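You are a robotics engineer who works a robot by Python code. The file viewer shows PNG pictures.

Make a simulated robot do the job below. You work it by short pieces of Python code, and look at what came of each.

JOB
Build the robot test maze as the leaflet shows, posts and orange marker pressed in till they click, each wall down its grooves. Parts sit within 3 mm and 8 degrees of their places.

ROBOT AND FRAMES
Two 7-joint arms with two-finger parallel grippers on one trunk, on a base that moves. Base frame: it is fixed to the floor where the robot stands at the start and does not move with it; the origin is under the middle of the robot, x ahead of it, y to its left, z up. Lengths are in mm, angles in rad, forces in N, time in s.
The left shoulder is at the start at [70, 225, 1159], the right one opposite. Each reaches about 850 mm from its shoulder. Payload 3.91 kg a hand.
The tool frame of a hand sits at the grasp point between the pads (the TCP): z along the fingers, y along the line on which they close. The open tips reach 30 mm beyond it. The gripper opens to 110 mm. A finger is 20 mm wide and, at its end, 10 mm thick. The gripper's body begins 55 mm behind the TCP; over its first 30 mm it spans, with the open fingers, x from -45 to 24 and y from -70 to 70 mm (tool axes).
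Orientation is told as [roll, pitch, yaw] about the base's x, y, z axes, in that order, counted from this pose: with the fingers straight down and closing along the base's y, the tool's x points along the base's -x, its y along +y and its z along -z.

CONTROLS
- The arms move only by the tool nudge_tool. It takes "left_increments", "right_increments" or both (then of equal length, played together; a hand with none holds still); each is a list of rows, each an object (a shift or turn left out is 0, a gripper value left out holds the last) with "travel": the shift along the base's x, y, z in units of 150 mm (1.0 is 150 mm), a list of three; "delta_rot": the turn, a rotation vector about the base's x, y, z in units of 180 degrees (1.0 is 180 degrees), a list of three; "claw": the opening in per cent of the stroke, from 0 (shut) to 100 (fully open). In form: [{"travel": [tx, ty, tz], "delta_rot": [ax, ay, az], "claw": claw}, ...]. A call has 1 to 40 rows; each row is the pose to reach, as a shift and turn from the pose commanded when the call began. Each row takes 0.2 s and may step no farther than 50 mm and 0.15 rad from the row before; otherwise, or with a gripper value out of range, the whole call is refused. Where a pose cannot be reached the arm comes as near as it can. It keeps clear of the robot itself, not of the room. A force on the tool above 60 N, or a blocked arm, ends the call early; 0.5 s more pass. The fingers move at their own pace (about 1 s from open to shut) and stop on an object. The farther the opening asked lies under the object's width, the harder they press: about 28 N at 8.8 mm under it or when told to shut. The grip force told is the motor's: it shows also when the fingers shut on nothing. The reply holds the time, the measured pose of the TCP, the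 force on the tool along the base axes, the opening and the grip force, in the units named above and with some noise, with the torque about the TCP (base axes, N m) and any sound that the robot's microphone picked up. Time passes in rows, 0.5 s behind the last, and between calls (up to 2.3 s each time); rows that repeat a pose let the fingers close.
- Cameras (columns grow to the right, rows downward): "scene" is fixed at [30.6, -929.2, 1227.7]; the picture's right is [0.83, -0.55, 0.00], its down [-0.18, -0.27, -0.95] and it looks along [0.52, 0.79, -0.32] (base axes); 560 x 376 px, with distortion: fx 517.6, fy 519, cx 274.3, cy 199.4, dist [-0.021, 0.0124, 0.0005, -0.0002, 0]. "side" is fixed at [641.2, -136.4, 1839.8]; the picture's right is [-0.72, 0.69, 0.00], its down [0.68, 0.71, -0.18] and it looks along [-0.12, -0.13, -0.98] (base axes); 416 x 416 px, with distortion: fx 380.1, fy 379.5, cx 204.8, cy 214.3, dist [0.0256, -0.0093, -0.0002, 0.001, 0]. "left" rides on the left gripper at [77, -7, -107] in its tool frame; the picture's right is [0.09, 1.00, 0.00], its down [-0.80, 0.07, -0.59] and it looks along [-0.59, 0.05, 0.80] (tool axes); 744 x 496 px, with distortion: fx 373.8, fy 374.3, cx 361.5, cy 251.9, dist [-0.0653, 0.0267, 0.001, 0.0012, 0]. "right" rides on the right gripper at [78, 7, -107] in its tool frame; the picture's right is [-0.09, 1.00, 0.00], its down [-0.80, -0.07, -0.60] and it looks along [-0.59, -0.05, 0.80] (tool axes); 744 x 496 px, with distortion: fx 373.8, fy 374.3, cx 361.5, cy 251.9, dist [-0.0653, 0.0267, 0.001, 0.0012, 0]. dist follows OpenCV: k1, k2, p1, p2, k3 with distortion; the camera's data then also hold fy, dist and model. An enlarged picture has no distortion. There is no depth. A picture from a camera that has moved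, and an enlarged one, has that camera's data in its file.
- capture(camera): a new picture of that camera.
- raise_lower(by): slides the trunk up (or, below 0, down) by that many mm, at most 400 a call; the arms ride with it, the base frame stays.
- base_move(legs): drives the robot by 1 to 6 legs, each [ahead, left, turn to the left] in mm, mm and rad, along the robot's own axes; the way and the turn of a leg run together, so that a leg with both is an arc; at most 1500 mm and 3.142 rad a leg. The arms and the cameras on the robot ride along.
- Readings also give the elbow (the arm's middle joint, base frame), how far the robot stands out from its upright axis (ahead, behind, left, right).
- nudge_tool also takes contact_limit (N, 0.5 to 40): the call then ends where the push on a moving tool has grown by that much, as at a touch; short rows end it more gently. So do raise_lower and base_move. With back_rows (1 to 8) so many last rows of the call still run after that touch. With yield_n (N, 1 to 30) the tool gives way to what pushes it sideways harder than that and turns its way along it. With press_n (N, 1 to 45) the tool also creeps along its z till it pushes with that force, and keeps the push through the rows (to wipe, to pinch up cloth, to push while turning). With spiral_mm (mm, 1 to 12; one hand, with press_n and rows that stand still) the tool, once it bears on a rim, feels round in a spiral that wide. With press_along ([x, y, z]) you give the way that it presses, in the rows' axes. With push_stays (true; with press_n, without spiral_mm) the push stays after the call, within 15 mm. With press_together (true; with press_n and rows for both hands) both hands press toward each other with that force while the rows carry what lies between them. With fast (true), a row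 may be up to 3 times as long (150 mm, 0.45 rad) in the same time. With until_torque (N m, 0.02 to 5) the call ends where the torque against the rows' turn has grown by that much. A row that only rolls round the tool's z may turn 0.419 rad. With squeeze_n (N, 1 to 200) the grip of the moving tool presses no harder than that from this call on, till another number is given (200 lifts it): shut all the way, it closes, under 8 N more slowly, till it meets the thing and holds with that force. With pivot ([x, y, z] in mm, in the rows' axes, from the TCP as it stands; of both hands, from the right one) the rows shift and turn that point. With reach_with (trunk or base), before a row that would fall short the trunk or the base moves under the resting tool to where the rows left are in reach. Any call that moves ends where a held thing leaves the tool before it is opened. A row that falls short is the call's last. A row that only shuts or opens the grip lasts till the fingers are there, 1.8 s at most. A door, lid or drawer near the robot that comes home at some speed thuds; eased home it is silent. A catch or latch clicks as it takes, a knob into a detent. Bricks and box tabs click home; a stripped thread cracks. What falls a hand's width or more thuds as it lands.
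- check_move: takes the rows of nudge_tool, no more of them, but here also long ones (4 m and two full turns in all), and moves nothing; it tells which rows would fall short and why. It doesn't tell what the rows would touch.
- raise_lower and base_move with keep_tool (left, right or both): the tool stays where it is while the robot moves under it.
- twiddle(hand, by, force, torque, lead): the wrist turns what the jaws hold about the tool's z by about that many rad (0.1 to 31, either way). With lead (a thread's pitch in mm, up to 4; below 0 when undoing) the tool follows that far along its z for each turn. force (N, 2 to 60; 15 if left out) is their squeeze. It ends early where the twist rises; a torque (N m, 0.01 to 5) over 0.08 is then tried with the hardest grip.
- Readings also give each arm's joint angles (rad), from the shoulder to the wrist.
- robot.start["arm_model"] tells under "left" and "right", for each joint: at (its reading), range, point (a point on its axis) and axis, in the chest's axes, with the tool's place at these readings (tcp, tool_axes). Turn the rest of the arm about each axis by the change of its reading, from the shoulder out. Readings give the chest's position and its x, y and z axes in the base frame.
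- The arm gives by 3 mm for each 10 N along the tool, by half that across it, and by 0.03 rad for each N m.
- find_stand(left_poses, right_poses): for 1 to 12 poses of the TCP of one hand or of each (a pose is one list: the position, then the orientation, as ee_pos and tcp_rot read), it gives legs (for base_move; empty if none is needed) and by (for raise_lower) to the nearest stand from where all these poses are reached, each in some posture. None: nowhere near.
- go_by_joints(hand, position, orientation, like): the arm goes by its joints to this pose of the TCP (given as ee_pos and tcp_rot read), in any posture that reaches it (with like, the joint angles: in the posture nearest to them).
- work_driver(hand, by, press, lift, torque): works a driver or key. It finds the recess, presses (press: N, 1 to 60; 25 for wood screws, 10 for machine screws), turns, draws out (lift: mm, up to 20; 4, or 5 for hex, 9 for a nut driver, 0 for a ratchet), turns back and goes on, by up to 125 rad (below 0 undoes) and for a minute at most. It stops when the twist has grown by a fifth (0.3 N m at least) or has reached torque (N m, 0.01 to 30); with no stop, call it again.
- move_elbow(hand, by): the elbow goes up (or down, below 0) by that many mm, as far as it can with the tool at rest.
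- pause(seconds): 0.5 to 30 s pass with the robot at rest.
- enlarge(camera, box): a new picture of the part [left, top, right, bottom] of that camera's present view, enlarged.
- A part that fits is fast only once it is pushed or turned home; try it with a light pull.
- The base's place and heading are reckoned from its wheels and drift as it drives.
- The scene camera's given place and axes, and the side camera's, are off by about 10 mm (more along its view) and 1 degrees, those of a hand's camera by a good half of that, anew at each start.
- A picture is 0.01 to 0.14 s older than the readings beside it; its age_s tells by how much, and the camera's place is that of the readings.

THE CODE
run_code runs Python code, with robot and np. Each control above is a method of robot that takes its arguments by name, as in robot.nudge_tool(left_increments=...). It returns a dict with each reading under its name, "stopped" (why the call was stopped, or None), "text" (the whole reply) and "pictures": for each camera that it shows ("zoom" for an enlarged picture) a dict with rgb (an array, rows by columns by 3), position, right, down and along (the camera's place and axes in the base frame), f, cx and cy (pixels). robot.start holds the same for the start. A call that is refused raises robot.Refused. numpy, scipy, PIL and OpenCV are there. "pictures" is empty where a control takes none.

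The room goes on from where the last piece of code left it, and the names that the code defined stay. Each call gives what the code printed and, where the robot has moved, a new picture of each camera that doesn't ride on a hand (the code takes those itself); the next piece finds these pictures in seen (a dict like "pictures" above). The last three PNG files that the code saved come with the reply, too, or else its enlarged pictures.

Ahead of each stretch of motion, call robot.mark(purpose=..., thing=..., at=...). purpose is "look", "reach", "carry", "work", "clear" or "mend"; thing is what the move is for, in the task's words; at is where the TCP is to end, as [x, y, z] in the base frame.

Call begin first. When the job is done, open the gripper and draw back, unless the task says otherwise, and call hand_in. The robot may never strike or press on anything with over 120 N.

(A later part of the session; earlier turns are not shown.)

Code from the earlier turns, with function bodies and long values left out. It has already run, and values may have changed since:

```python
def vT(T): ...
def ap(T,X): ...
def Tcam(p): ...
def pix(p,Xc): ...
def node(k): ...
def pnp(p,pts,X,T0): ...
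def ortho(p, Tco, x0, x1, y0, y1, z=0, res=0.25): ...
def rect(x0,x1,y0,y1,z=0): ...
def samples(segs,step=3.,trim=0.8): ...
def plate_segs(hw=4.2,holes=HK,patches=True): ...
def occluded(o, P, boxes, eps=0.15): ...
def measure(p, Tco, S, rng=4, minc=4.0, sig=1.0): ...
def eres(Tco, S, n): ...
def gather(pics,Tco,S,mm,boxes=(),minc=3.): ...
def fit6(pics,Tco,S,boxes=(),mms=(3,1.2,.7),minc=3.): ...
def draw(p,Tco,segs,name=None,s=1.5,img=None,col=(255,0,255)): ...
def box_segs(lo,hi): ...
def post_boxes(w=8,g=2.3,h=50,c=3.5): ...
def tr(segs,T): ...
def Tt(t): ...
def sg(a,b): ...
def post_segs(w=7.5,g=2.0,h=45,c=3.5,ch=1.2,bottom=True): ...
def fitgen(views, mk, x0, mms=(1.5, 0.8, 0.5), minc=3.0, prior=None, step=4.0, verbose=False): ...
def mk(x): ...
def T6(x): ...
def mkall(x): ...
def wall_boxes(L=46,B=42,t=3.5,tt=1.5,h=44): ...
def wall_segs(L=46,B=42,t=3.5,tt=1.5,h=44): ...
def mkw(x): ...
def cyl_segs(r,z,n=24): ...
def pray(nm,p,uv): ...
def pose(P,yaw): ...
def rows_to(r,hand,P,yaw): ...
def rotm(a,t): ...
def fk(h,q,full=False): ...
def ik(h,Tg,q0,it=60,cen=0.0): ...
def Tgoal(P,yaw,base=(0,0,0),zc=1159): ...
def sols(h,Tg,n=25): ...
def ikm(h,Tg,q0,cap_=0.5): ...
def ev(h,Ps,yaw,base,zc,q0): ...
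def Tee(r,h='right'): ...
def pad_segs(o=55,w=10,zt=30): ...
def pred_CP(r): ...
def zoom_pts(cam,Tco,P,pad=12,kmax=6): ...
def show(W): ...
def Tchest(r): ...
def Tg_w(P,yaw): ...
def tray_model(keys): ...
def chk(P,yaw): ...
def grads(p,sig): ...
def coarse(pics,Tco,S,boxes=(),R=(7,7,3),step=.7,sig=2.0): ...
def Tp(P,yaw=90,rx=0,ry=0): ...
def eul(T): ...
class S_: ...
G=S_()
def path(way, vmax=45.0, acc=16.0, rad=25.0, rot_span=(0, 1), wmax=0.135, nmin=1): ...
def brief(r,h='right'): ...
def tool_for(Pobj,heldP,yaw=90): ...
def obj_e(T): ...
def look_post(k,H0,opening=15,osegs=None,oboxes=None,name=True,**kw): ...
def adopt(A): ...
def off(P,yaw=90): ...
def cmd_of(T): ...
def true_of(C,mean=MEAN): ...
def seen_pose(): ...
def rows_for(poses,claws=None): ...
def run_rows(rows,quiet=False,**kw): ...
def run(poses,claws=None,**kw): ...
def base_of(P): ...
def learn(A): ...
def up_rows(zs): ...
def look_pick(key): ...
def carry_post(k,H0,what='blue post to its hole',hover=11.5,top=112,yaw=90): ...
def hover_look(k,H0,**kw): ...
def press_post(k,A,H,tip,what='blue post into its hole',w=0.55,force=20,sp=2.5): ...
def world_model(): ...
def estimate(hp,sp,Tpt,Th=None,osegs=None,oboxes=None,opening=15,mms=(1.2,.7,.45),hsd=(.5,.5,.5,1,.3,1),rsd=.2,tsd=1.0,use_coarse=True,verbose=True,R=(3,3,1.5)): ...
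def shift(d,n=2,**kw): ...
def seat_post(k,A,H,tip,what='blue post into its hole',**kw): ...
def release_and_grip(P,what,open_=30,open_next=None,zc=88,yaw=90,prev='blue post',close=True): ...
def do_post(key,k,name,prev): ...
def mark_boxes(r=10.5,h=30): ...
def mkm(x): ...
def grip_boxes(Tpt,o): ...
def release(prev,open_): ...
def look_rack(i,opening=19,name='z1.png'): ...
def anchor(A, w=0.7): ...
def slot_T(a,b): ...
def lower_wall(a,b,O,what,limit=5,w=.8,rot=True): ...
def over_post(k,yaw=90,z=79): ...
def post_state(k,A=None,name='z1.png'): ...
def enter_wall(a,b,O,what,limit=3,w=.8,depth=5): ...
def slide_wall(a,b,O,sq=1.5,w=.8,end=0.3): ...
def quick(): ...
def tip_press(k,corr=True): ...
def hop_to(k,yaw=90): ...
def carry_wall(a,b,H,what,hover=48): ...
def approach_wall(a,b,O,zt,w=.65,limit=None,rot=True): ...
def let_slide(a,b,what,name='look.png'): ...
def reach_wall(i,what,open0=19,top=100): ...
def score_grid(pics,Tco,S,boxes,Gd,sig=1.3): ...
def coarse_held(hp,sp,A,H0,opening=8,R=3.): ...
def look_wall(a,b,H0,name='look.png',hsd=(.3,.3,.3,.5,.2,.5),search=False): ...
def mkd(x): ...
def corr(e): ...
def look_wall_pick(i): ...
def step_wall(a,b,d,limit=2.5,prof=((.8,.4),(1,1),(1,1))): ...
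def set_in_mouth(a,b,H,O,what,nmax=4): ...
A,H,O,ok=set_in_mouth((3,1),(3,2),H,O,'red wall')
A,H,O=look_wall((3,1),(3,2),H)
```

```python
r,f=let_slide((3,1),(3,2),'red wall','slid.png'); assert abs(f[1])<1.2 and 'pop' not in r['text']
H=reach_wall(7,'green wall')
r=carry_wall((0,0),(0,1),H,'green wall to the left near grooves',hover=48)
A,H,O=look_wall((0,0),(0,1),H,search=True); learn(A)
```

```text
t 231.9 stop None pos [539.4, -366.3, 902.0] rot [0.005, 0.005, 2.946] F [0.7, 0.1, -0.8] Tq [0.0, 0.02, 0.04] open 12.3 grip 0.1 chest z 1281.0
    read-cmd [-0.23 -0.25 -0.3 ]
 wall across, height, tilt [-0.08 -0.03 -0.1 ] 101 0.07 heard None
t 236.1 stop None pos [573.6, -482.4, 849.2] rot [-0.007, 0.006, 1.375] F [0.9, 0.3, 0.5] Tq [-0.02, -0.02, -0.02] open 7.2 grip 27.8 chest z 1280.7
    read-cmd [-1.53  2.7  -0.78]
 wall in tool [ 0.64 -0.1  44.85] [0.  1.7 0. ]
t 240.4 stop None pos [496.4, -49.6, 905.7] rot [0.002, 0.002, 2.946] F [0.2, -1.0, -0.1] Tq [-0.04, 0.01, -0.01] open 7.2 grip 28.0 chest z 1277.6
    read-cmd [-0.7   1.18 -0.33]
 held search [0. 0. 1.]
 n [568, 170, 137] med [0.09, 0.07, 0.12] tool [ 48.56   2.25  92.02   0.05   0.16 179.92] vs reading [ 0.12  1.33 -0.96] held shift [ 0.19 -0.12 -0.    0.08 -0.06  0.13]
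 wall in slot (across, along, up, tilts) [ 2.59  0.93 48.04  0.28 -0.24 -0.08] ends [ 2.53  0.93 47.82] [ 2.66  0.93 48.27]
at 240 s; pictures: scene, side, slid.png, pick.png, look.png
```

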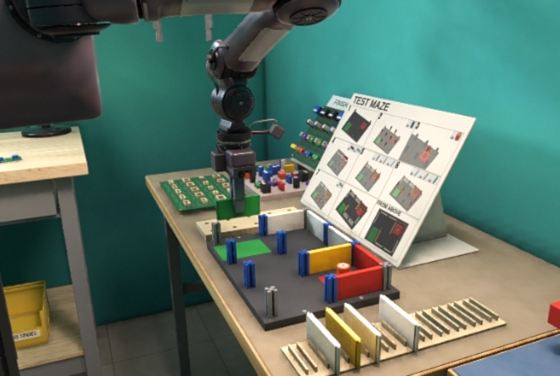

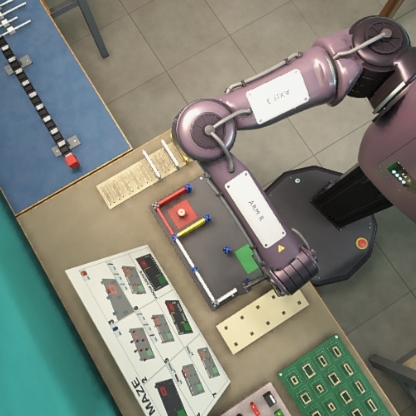

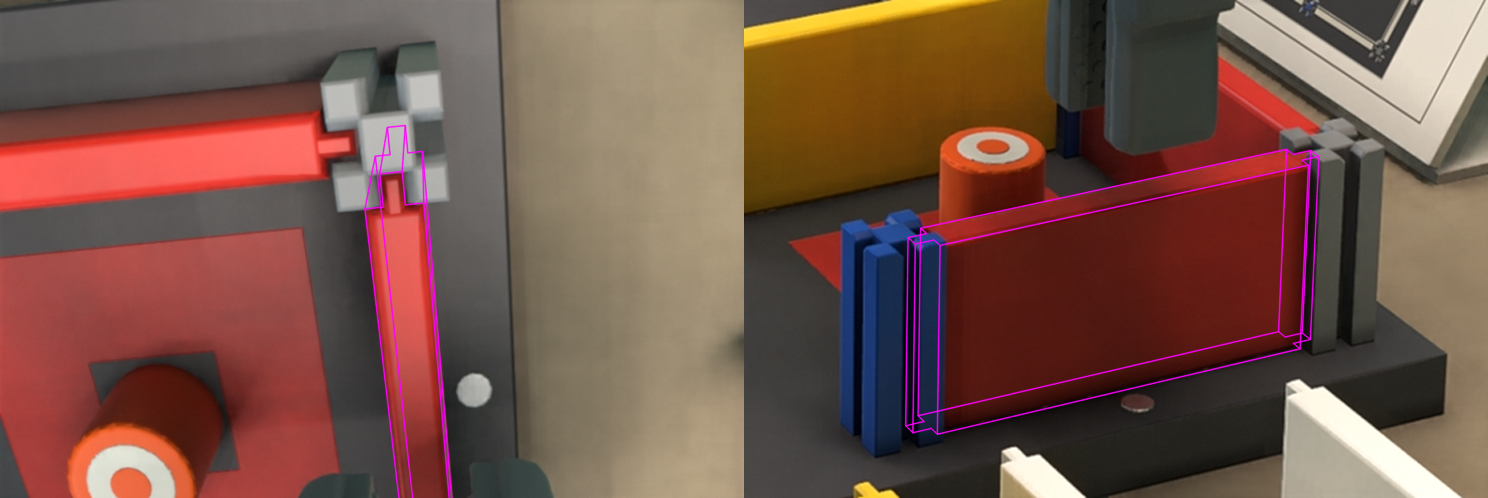

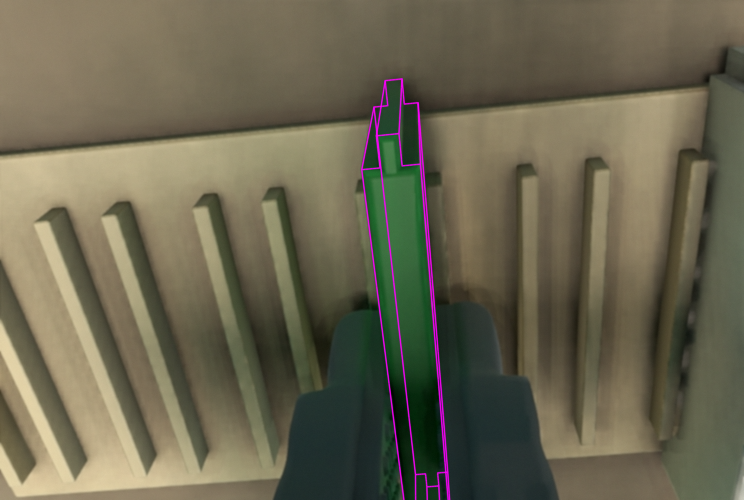

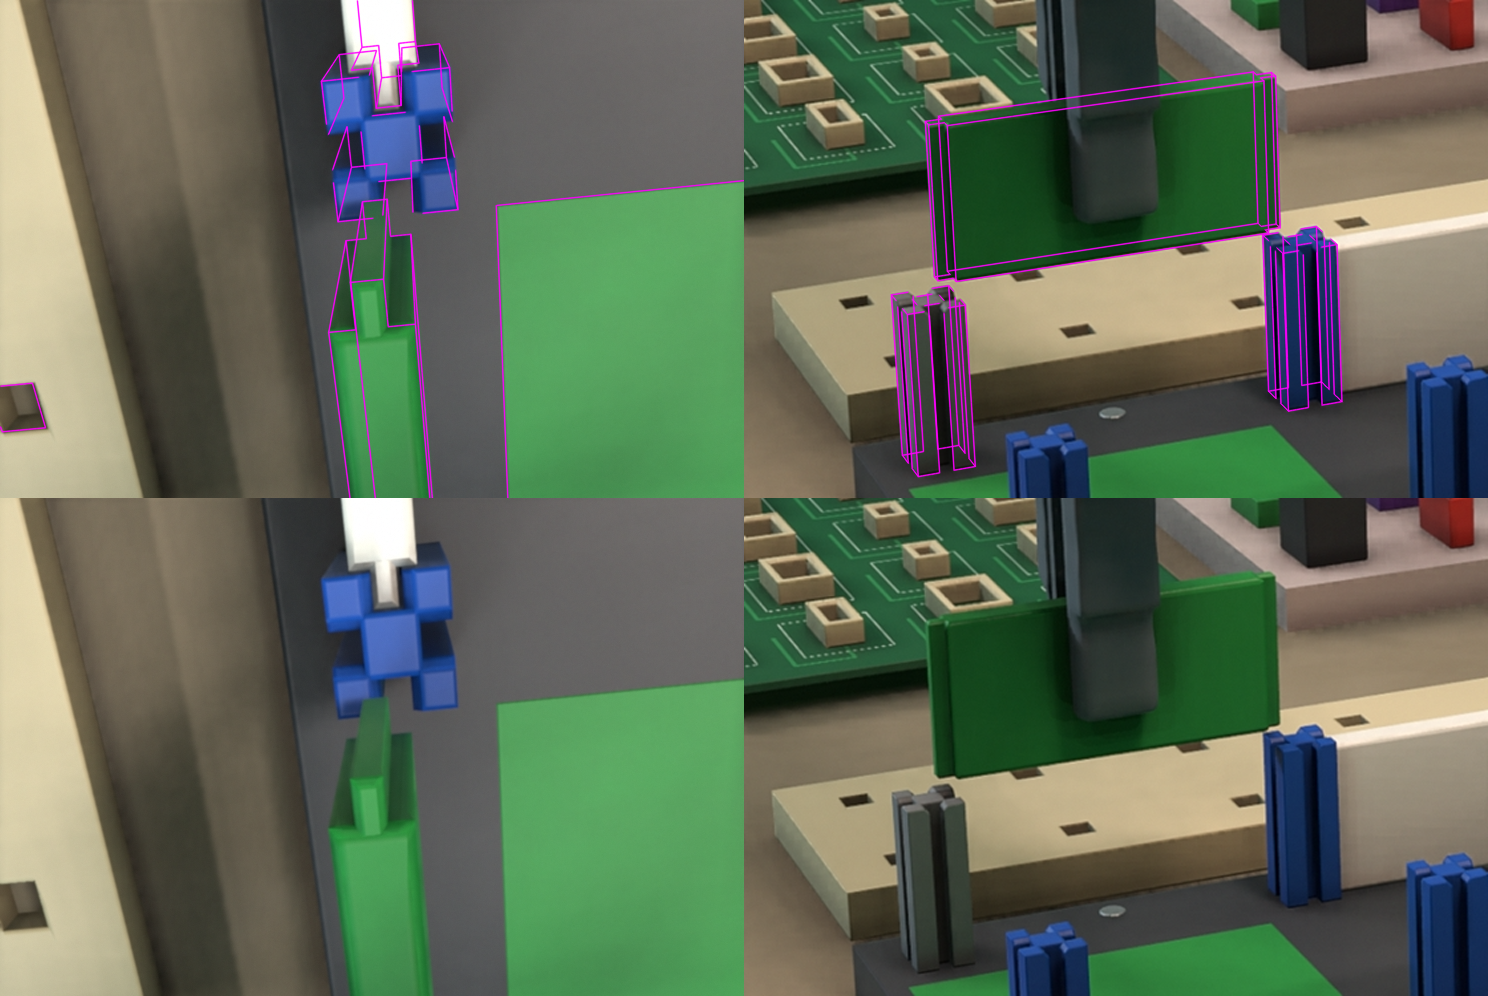

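```python
def set_in_mouth(a,b,H,O,what,nmax=4):
    robot.mark(purpose='work',thing=what+' into its groove mouths',at=base_of(G.true[:3,3]-[0,0,O[2,3]-42.7]))
    A_=None; stopped=False
    for it in range(nmax+1):
        e=obj_e(O); E=[ap(O,[0,46,0]),ap(O,[0,-46,0])]; zhi=max(E[0][2],E[1][2]); zlo=min(E[0][2],E[1][2]); big=max(abs(e[0]),abs(e[1]))
        if zhi<43.05 or (zhi<43.6 and abs(e[1])<.3): return A_,H,O,True
        if it==nmax: break
        ca=corr(e[0]) if abs(e[0])>.35 else 0; cl=-e[1]*.8 if abs(e[1])>.2 else 0
        if big>1.3 and zlo>45.5: d=[corr(e[0]),corr(e[1]),45.2-zlo]; prof=((.8,.4),(1,1),(1,1))
        else:
            gap=max(zlo-44,0); dz=min(42.8-zhi,-1.0)
            if gap<.5 and abs(e[1])>.4: cl=-e[1]*1.2; prof=((1,.35/dz),(1,.1),(1,1),(1,1))
            else: prof=((1,max(gap*.5,.15)/-dz),(1,min(max(gap+.1,.6)/-dz,1)),(1,1),(1,1))
            d=[ca,cl,dz]
        print('step',np.array(d)); r=step_wall(a,b,d,prof=prof)
        A_,H,O=look_wall(a,b,H)
        if 'pop' in r['text']: return A_,H,O,False
    return A_,H,O,False
A,H,O,ok=set_in_mouth((0,0),(0,1),H,O,'green wall'); print(ok)
```

```text
step [-2.29 -0.63 -2.62]
t 241.1 stop None pos [495.3, -52.3, 902.5] rot [0.002, 0.004, 2.945] F [0.2, -0.5, -0.3] Tq [-0.01, 0.0, -0.02] open 7.2 grip 27.7 chest z 1277.5
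    read-cmd [-1.98  0.85 -0.91]
 n [563, 170, 131] med [0.09, 0.11, 0.16] tool [ 49.09  -0.58  89.37   0.02   0.12 179.89] vs reading [1.13 0.55 0.17] held shift [ 0.06  0.   -0.    0.   -0.01  0.02]
 wall in slot (across, along, up, tilts) [-0.21  0.37 45.37  0.23 -0.27 -0.11] ends [-0.3   0.37 45.19] [-0.12  0.36 45.56]
step [ 0.   -0.29 -2.76]
t 242.7 stop None pos [496.7, -50.3, 899.4] rot [0.001, 0.004, 2.946] F [-0.4, 1.5, 1.1] Tq [0.01, -0.03, 0.06] open 7.2 grip 27.9 chest z 1277.6
    read-cmd [-0.87  2.9  -1.25]
 n [549, 163, 129] med [0.09, 0.1, 0.12] tool [ 49.68  -0.61  86.5    0.03   0.15 179.91] vs reading [ 0.72 -1.72  0.4 ] held shift [-0.01  0.02 -0.03  0.02  0.03 -0.03]
 wall in slot (across, along, up, tilts) [-0.27 -0.24 42.53  0.24 -0.27 -0.05] ends [-0.31 -0.24 42.34] [-0.23 -0.24 42.72]
True
at 243 s; pictures: scene, side, look.png
```

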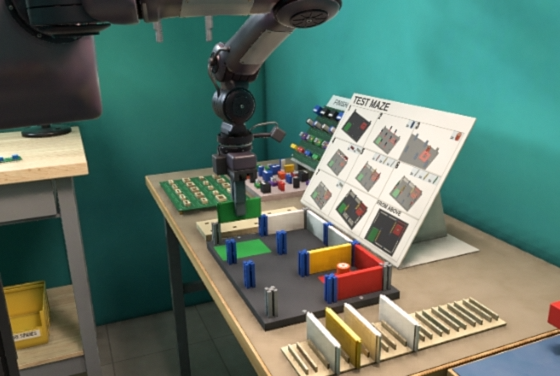

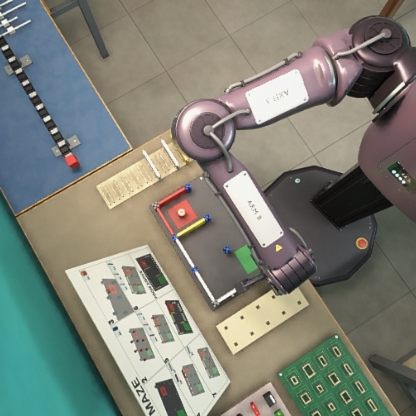

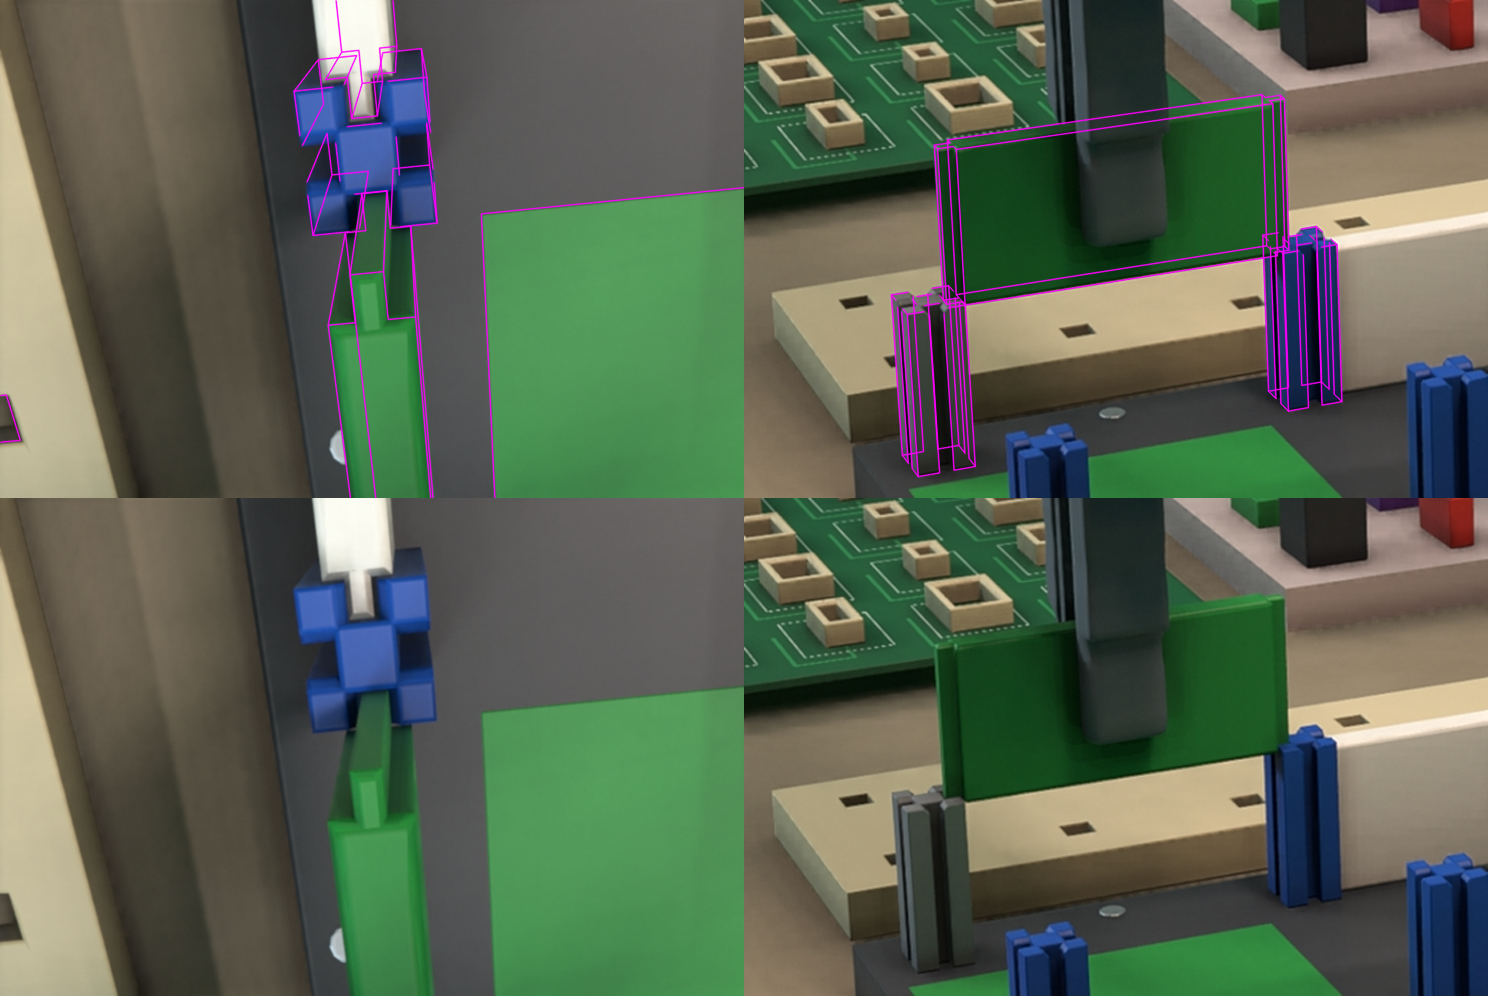

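```python
r,f=let_slide((0,0),(0,1),'green wall','slid.png'); assert abs(f[1])<1.2 and 'pop' not in r['text']
H=reach_wall(2,'yellow wall')
r=carry_wall((1,0),(1,1),H,'yellow wall to the grooves beside the green field',hover=48.5)
A,H,O=look_wall((1,0),(1,1),H,search=True); learn(A)
```

```text
t 243.4 stop None pos [497.8, -51.4, 899.3] rot [0.002, 0.004, 2.946] F [0.4, 0.3, -0.3] Tq [-0.01, 0.01, 0.0] open 12.4 grip 0.0 chest z 1277.5
    read-cmd [ 0.23  1.8  -1.35]
 wall across, height, tilt [ 0.11 -0.03 -0.1 ] 96 0.12 heard None
t 248.4 stop None pos [428.4, -455.1, 850.2] rot [0.0, 0.005, 1.38] F [-0.3, 0.6, 0.2] Tq [0.01, 0.03, -0.01] open 7.3 grip 27.2 chest z 1277.1
    read-cmd [-0.39  0.44 -0.15]
 wall in tool [-1.95 -0.1  45.5 ] [0.  2.3 0. ]
t 253.3 stop None pos [480.9, -148.5, 907.9] rot [0.001, 0.007, 2.944] F [0.6, -0.6, -0.7] Tq [0.0, 0.04, -0.02] open 7.3 grip 28.2 chest z 1276.8
    read-cmd [ 0.56  1.21 -0.02]
 held search [0.   0.   1.25]
 n [649, 172, 130] med [0.09, 0.11, 0.1] tool [ 52.27 -99.19  94.63   0.03  -0.01 179.78] vs reading [ 0.   -0.38  0.19] held shift [ 0.01  0.12  0.09  0.07 -0.06  0.06]
 wall in slot (across, along, up, tilts) [ 1.02 -0.49 50.31 -0.13 -0.04 -0.32] ends [ 0.76 -0.49 50.42] [ 1.27 -0.49 50.2 ]
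at 253 s; pictures: scene, side, slid.png, pick.png, look.png
```

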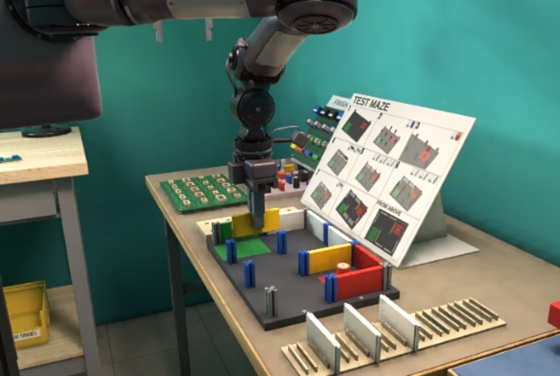

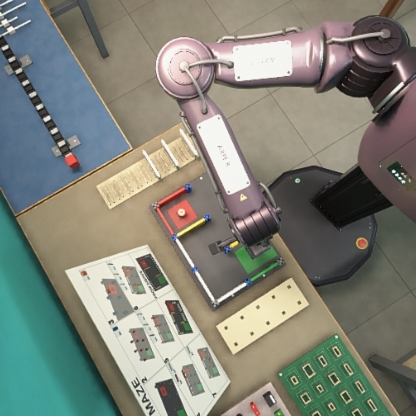

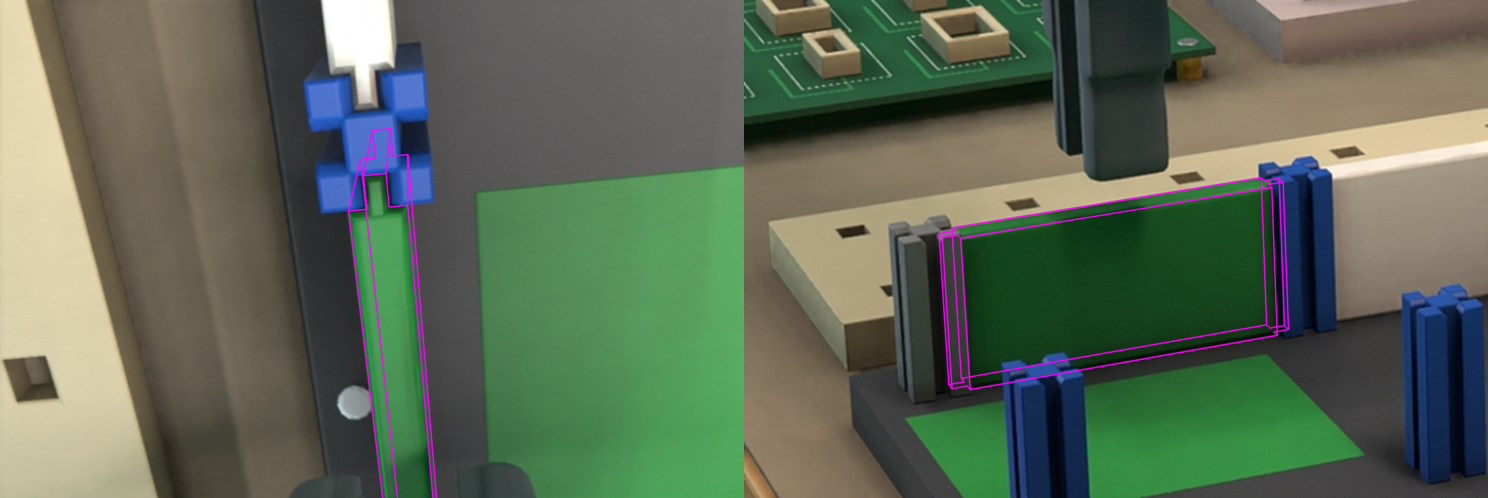

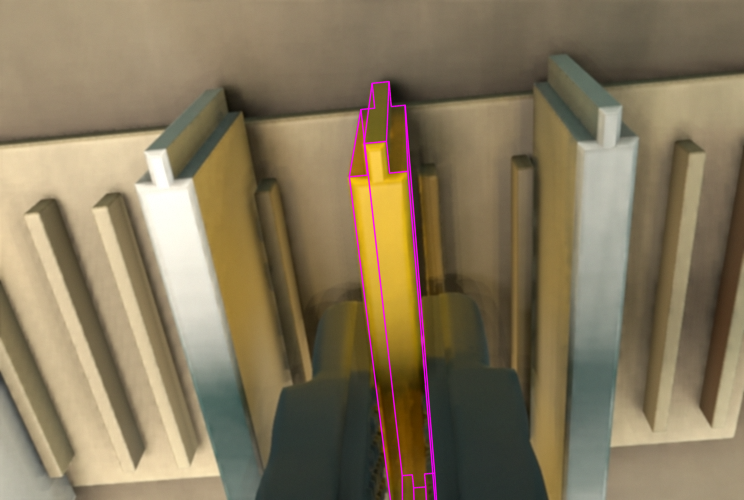

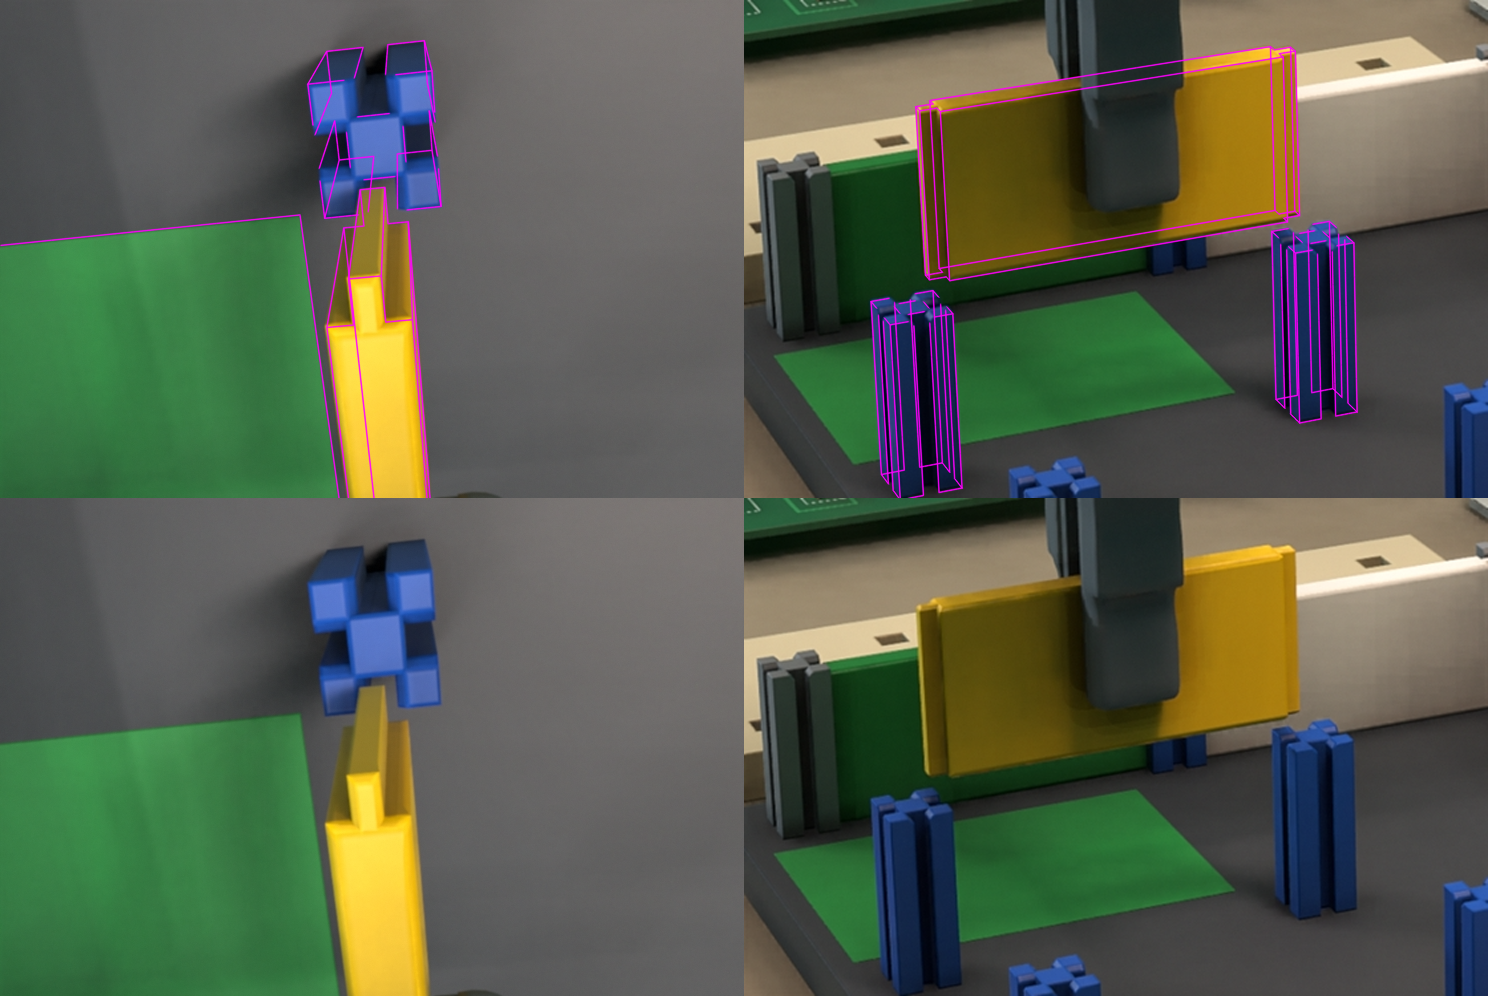

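```python
def near_mouth(a,b,H,O,what):
    e=obj_e(O); zlo=min(ap(O,[0,46,0])[2],ap(O,[0,-46,0])[2])
    if zlo>49 or max(abs(e[0]),abs(e[1]))>.9:
        robot.mark(purpose='work',thing=what+' into its groove mouths',at=base_of(G.true[:3,3]-[0,0,O[2,3]-42.7]))
        d=[corr(e[0]),corr(e[1]),45.3-zlo]; print('step',np.array(d)); step_wall(a,b,d); _,H,O=look_wall(a,b,H)
    return set_in_mouth(a,b,H,O,what,nmax=3)
A,H,O,ok=near_mouth((1,0),(1,1),H,O,'yellow wall'); print(ok)
```

```text
step [-0.72  0.25 -4.9 ]
t 254.2 stop None pos [480.3, -149.5, 901.8] rot [0.001, 0.007, 2.944] F [0.2, 0.1, 0.5] Tq [0.04, 0.0, -0.02] open 7.3 grip 27.8 chest z 1276.8
    read-cmd [ 0.34  0.86 -1.21]
 n [659, 167, 113] med [0.09, 0.11, 0.06] tool [  51.6  -100.37   88.85    0.02   -0.    179.79] vs reading [-0.28 -0.3   0.43] held shift [-0.04  0.06 -0.02 -0.04 -0.05  0.16]
 wall in slot (across, along, up, tilts) [-0.15  0.18 44.38 -0.18 -0.   -0.29] ends [-0.38  0.18 44.52] [ 0.08  0.18 44.24]
step [ 0.    0.   -1.72]
t 255.6 stop stopped in row 4 (right hand): the force on the tool changed by as much as was asked; the commanded pose now lies on the row's line, as far along as the tool got pos [478.6, -149.9, 902.3] rot [0.001, 0.007, 2.944] F [0.9, -0.4, 0.4] Tq [-0.05, 0.01, 0.02] open 7.3 grip 27.6 chest z 1276.8
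    stopped in row 4 (right hand): the force on the tool changed by as much as was asked; the commanded pose now lies on the row's line, as far along as the tool got
    read-cmd [0. 0. 0.]
 n [651, 161, 114] med [0.1, 0.11, 0.05] tool [  50.84 -100.8    88.48    0.01   -0.03  179.77] vs reading [ 0.56 -0.01 -0.45] held shift [-0.02  0.04  0.06 -0.01 -0.02 -0.01]
 wall in slot (across, along, up, tilts) [-0.58  0.89 44.01 -0.25  0.03 -0.36] ends [-0.88  0.89 44.21] [-0.29  0.89 43.81]
step [ 0.29 -1.07 -1.41]
t 256.9 stop stopped in row 4 (right hand): the force on the tool changed by as much as was asked; the commanded pose now lies on the row's line, as far along as the tool got pos [480.2, -149.5, 900.7] rot [0.001, 0.007, 2.944] F [-0.3, -0.3, -0.4] Tq [-0.02, 0.02, 0.02] open 7.3 grip 27.6 chest z 1276.8
    stopped in row 4 (right hand): the force on the tool changed by as much as was asked; the commanded pose now lies on the row's line, as far along as the tool got
    read-cmd [0. 0. 0.]
 n [651, 168, 104] med [0.1, 0.12, 0.11] tool [  52.25 -100.36   88.29   -0.      0.04  179.77] vs reading [ 0.47 -0.28  0.96] held shift [-0.04 -0.14 -0.04  0.07 -0.05  0.3 ]
 wall in slot (across, along, up, tilts) [-0.14 -0.42 43.53 -0.04  0.09 -0.32] ends [-0.4  -0.42 43.56] [ 0.11 -0.43 43.5 ]
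step [ 0.    0.51 -1.  ]
t 257.9 stop None pos [479.3, -150.0, 899.8] rot [0.001, 0.007, 2.944] F [-0.3, 0.3, 0.3] Tq [0.0, 0.01, 0.04] open 7.3 grip 27.8 chest z 1276.8
    read-cmd [-0.4 -0.6  0.1]
 n [642, 165, 83] med [0.1, 0.1, 0.08] tool [ 51.58 -99.64  86.96   0.01   0.04 179.8 ] vs reading [0.59 1.11 0.53] held shift [ 0.02 -0.   -0.03 -0.01  0.01  0.24]
 wall in slot (across, along, up, tilts) [ 0.59  0.26 41.96 -0.04  0.06 -0.26] ends [ 0.38  0.26 41.99] [ 0.81  0.26 41.93]
True
at 258 s; pictures: scene, side, look.png
```

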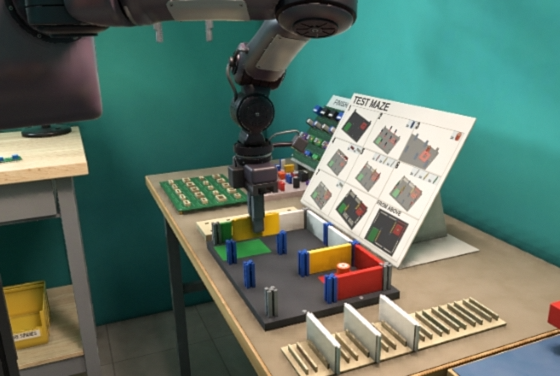

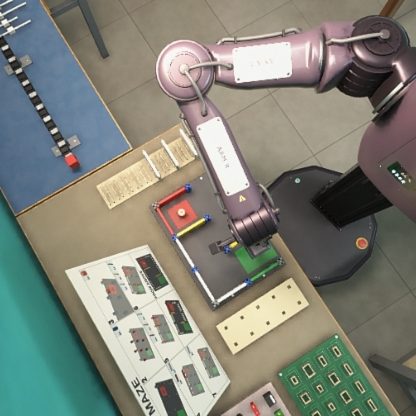

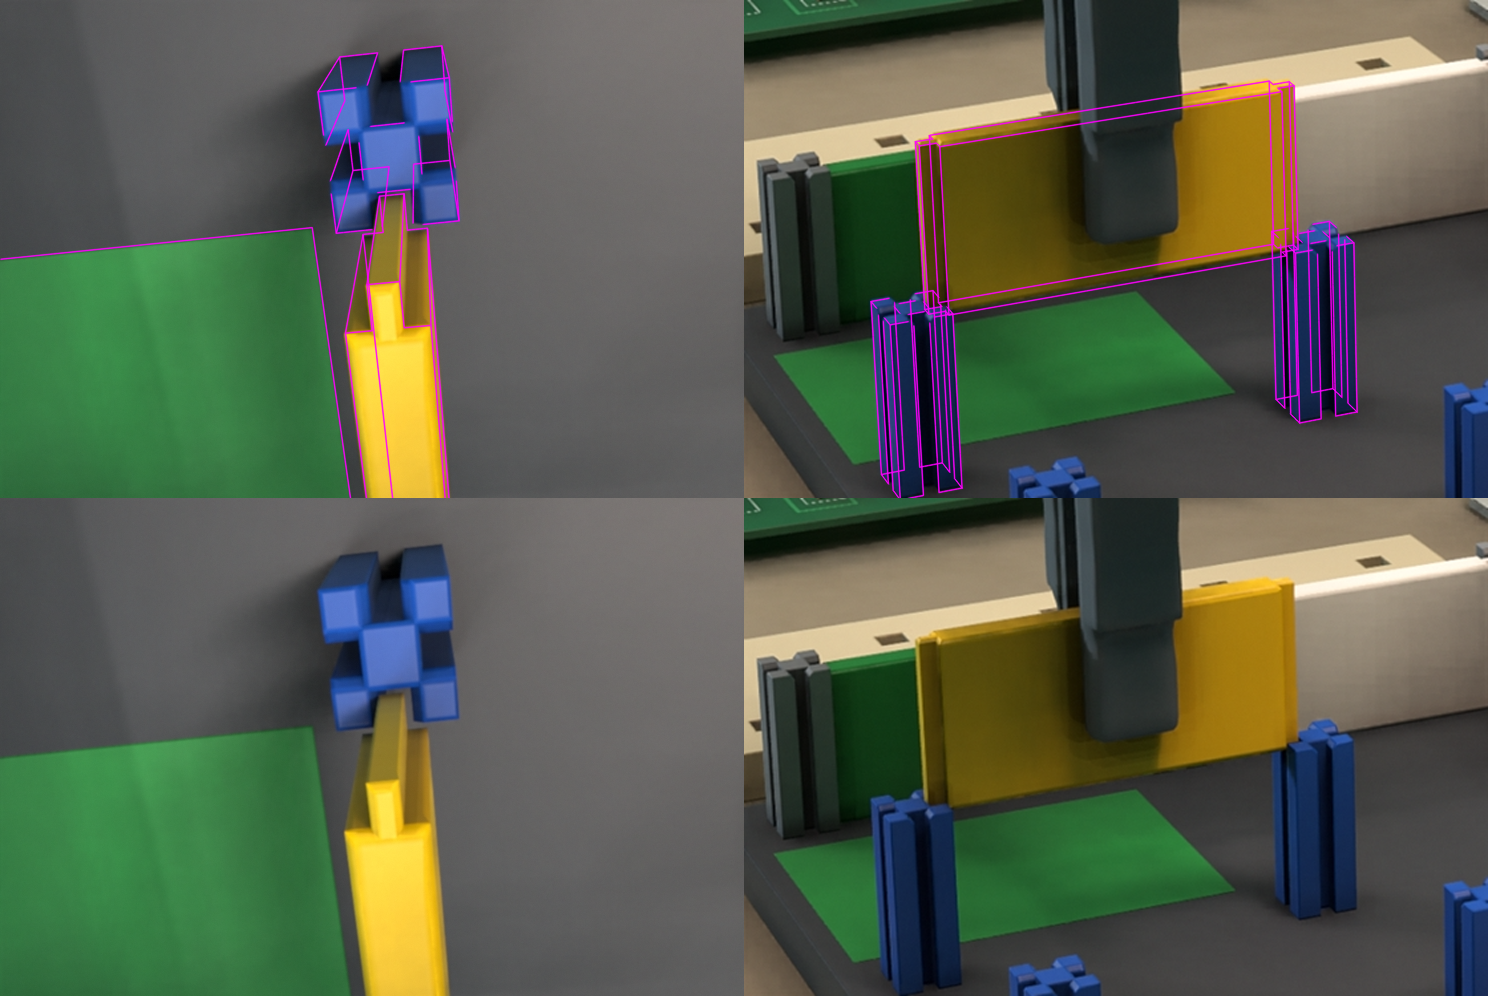

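```python
r,f=let_slide((1,0),(1,1),'yellow wall','slid.png'); assert abs(f[1])<1.2 and 'pop' not in r['text']
H=reach_wall(5,'white wall')
r=carry_wall((3,0),(3,1),H,'white wall to the right near grooves',hover=47.5)
A,H,O=look_wall((3,0),(3,1),H,search=True); learn(A)
```

```text
t 258.9 stop None pos [480.8, -149.7, 900.3] rot [0.001, 0.005, 2.944] F [0.5, 0.1, 0.4] Tq [0.01, 0.02, -0.03] open 12.0 grip 0.1 chest z 1276.8
    read-cmd [ 1.1 -0.3  0.6]
 wall across, height, tilt [-0.06  0.23  0.16] 108 0.07 heard None
t 264.0 stop None pos [515.5, -473.4, 849.3] rot [0.0, -0.002, 1.382] F [-0.3, -0.2, 0.6] Tq [0.02, 0.0, -0.01] open 7.3 grip 27.7 chest z 1278.1
    read-cmd [-1.01 -0.08 -0.89]
 wall in tool [-2.17 -0.1  44.76] [0.  1.9 0. ]
t 268.0 stop None pos [441.8, -345.9, 908.1] rot [0.004, -0.002, 2.95] F [-0.4, -0.4, 0.1] Tq [-0.01, -0.01, -0.01] open 7.3 grip 28.4 chest z 1277.4
    read-cmd [-0.53 -0.27  1.53]
 held search [0. 0. 0.]
 n [538, 169, 133] med [0.12, 0.13, 0.07] tool [  52.36 -299.53   94.13   -0.24    0.29  180.12] vs reading [ 0.66  0.95 -0.11] held shift [ 0.03  0.32  0.21  0.08 -0.13 -0.13]
 wall in slot (across, along, up, tilts) [ 0.54 -0.3  49.5  -0.03  0.21 -0.09] ends [ 0.47 -0.3  49.52] [ 0.61 -0.3  49.47]
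at 268 s; pictures: scene, side, slid.png, pick.png, look.png
```

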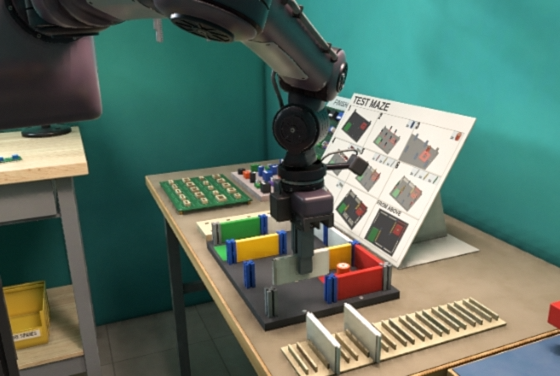

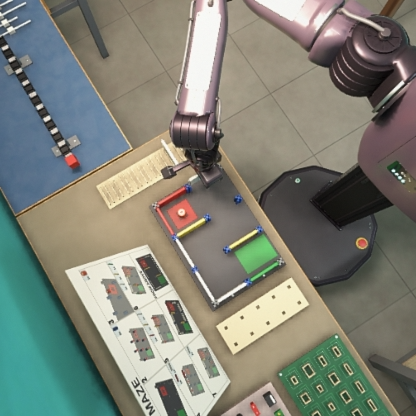

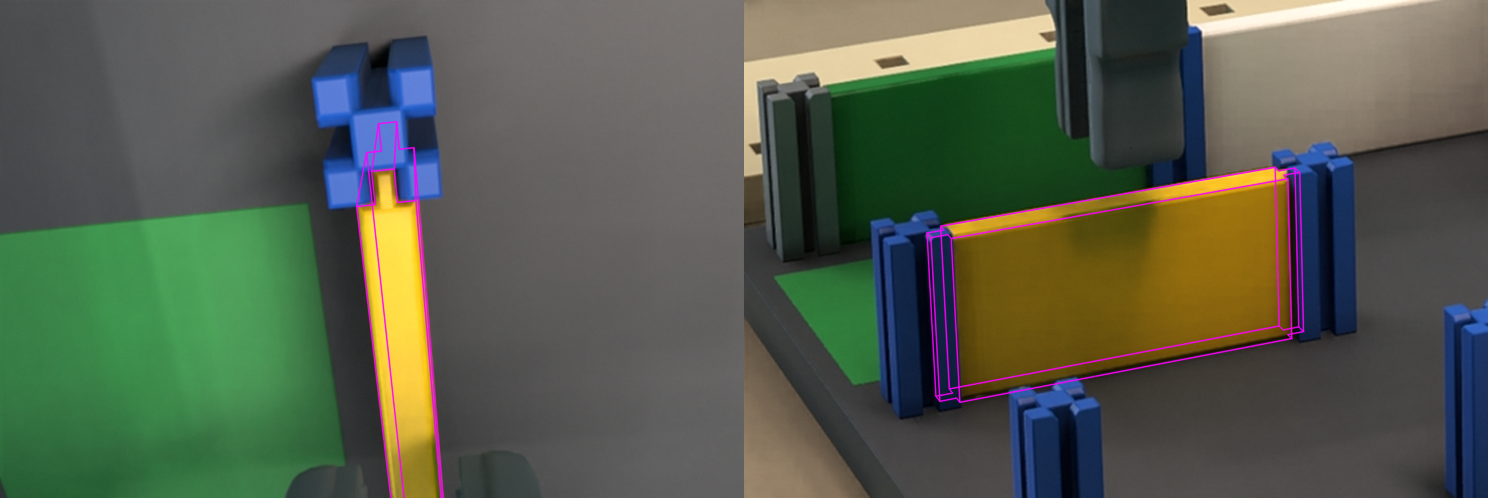

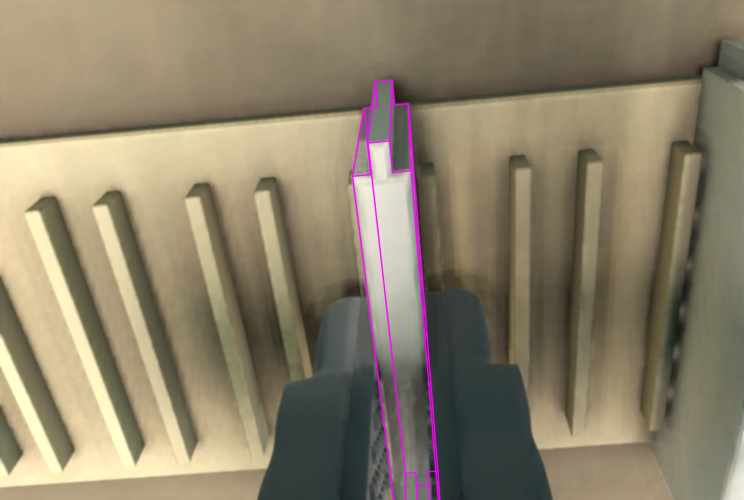

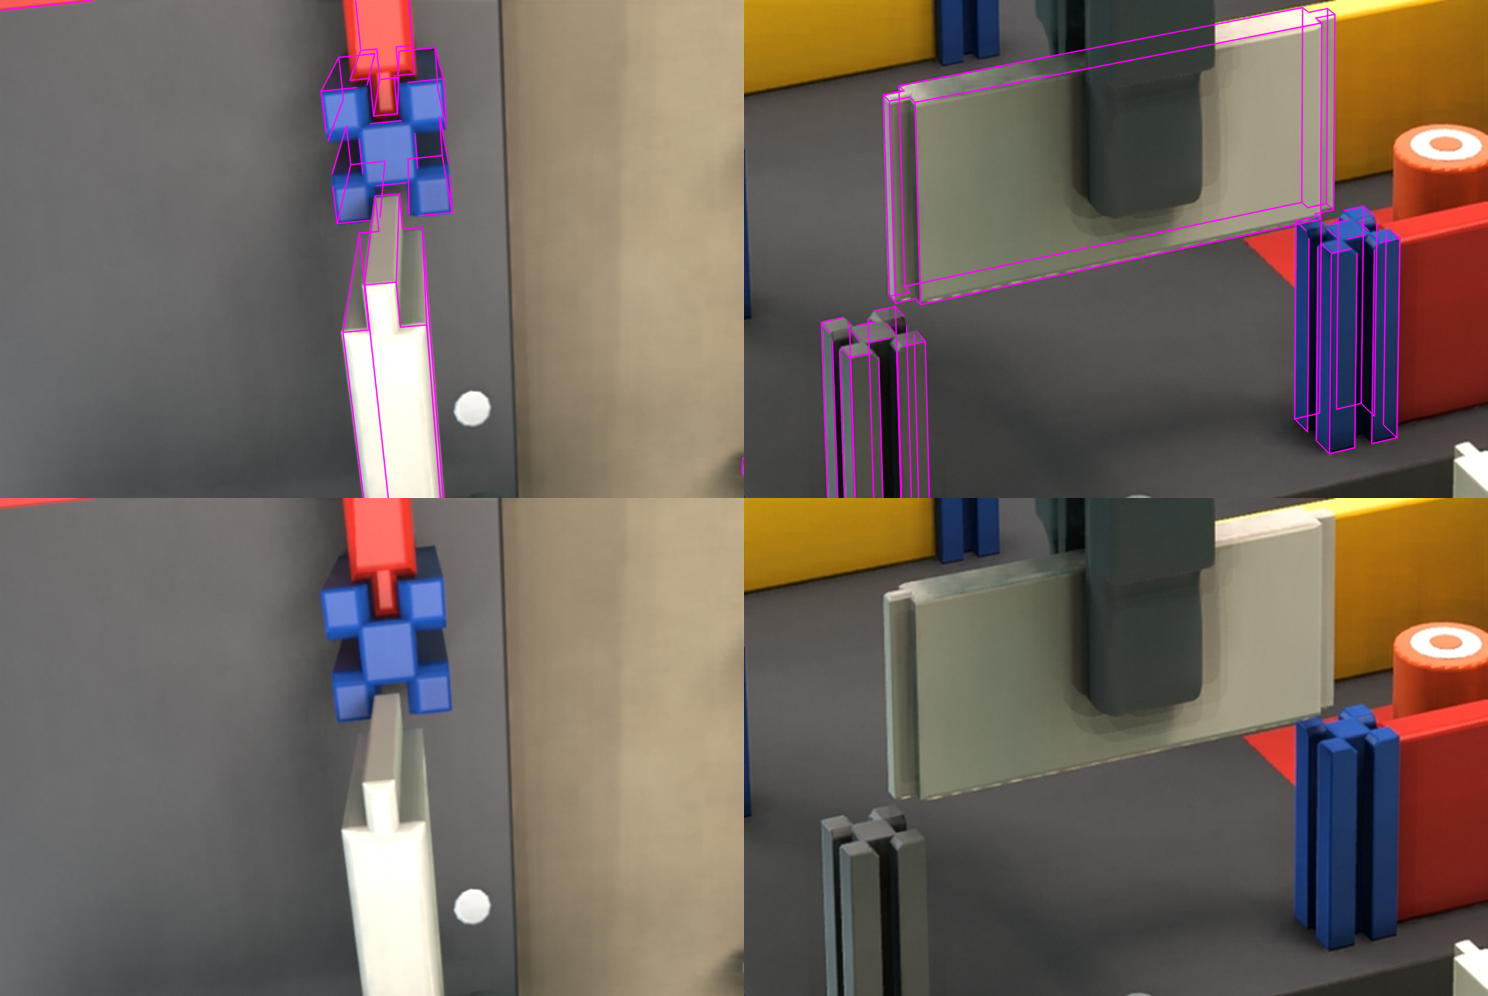

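```python
A,H,O,ok=near_mouth((3,0),(3,1),H,O,'white wall'); print(ok)
```

```text
step [-0.27  0.15 -4.17]
t 268.8 stop None pos [443.2, -344.8, 903.8] rot [0.004, -0.002, 2.948] F [-1.3, -0.6, -0.3] Tq [0.01, 0.01, 0.01] open 7.3 grip 27.9 chest z 1277.4
    read-cmd [1.07 1.06 1.4 ]
 n [540, 166, 133] med [0.12, 0.13, 0.06] tool [  52.74 -299.36   89.94   -0.23    0.3   180.07] vs reading [-0.5  -0.78  0.07] held shift [-0.01  0.07  0.1   0.01 -0.07  0.02]
 wall in slot (across, along, up, tilts) [ 0.79 -0.72 45.28 -0.09  0.21 -0.23] ends [ 0.61 -0.72 45.35] [ 0.98 -0.72 45.21]
step [-0.49  0.58 -2.55]
t 269.8 stop None pos [440.4, -346.0, 899.4] rot [0.004, -0.002, 2.95] F [0.1, 0.1, 0.4] Tq [-0.02, 0.0, 0.0] open 7.3 grip 27.7 chest z 1277.4
    read-cmd [-1.07  0.24 -0.45]
 n [547, 176, 131] med [0.13, 0.16, 0.05] tool [  51.76 -300.01   87.04   -0.27    0.31  180.07] vs reading [1.06 0.27 1.56] held shift [ 0.05  0.05  0.07  0.03 -0.03  0.12]
 wall in slot (across, along, up, tilts) [ 0.18  0.19 42.26 -0.14  0.2  -0.31] ends [-0.06  0.19 42.37] [ 0.43  0.19 42.15]
True
at 270 s; pictures: scene, side, look.png
```

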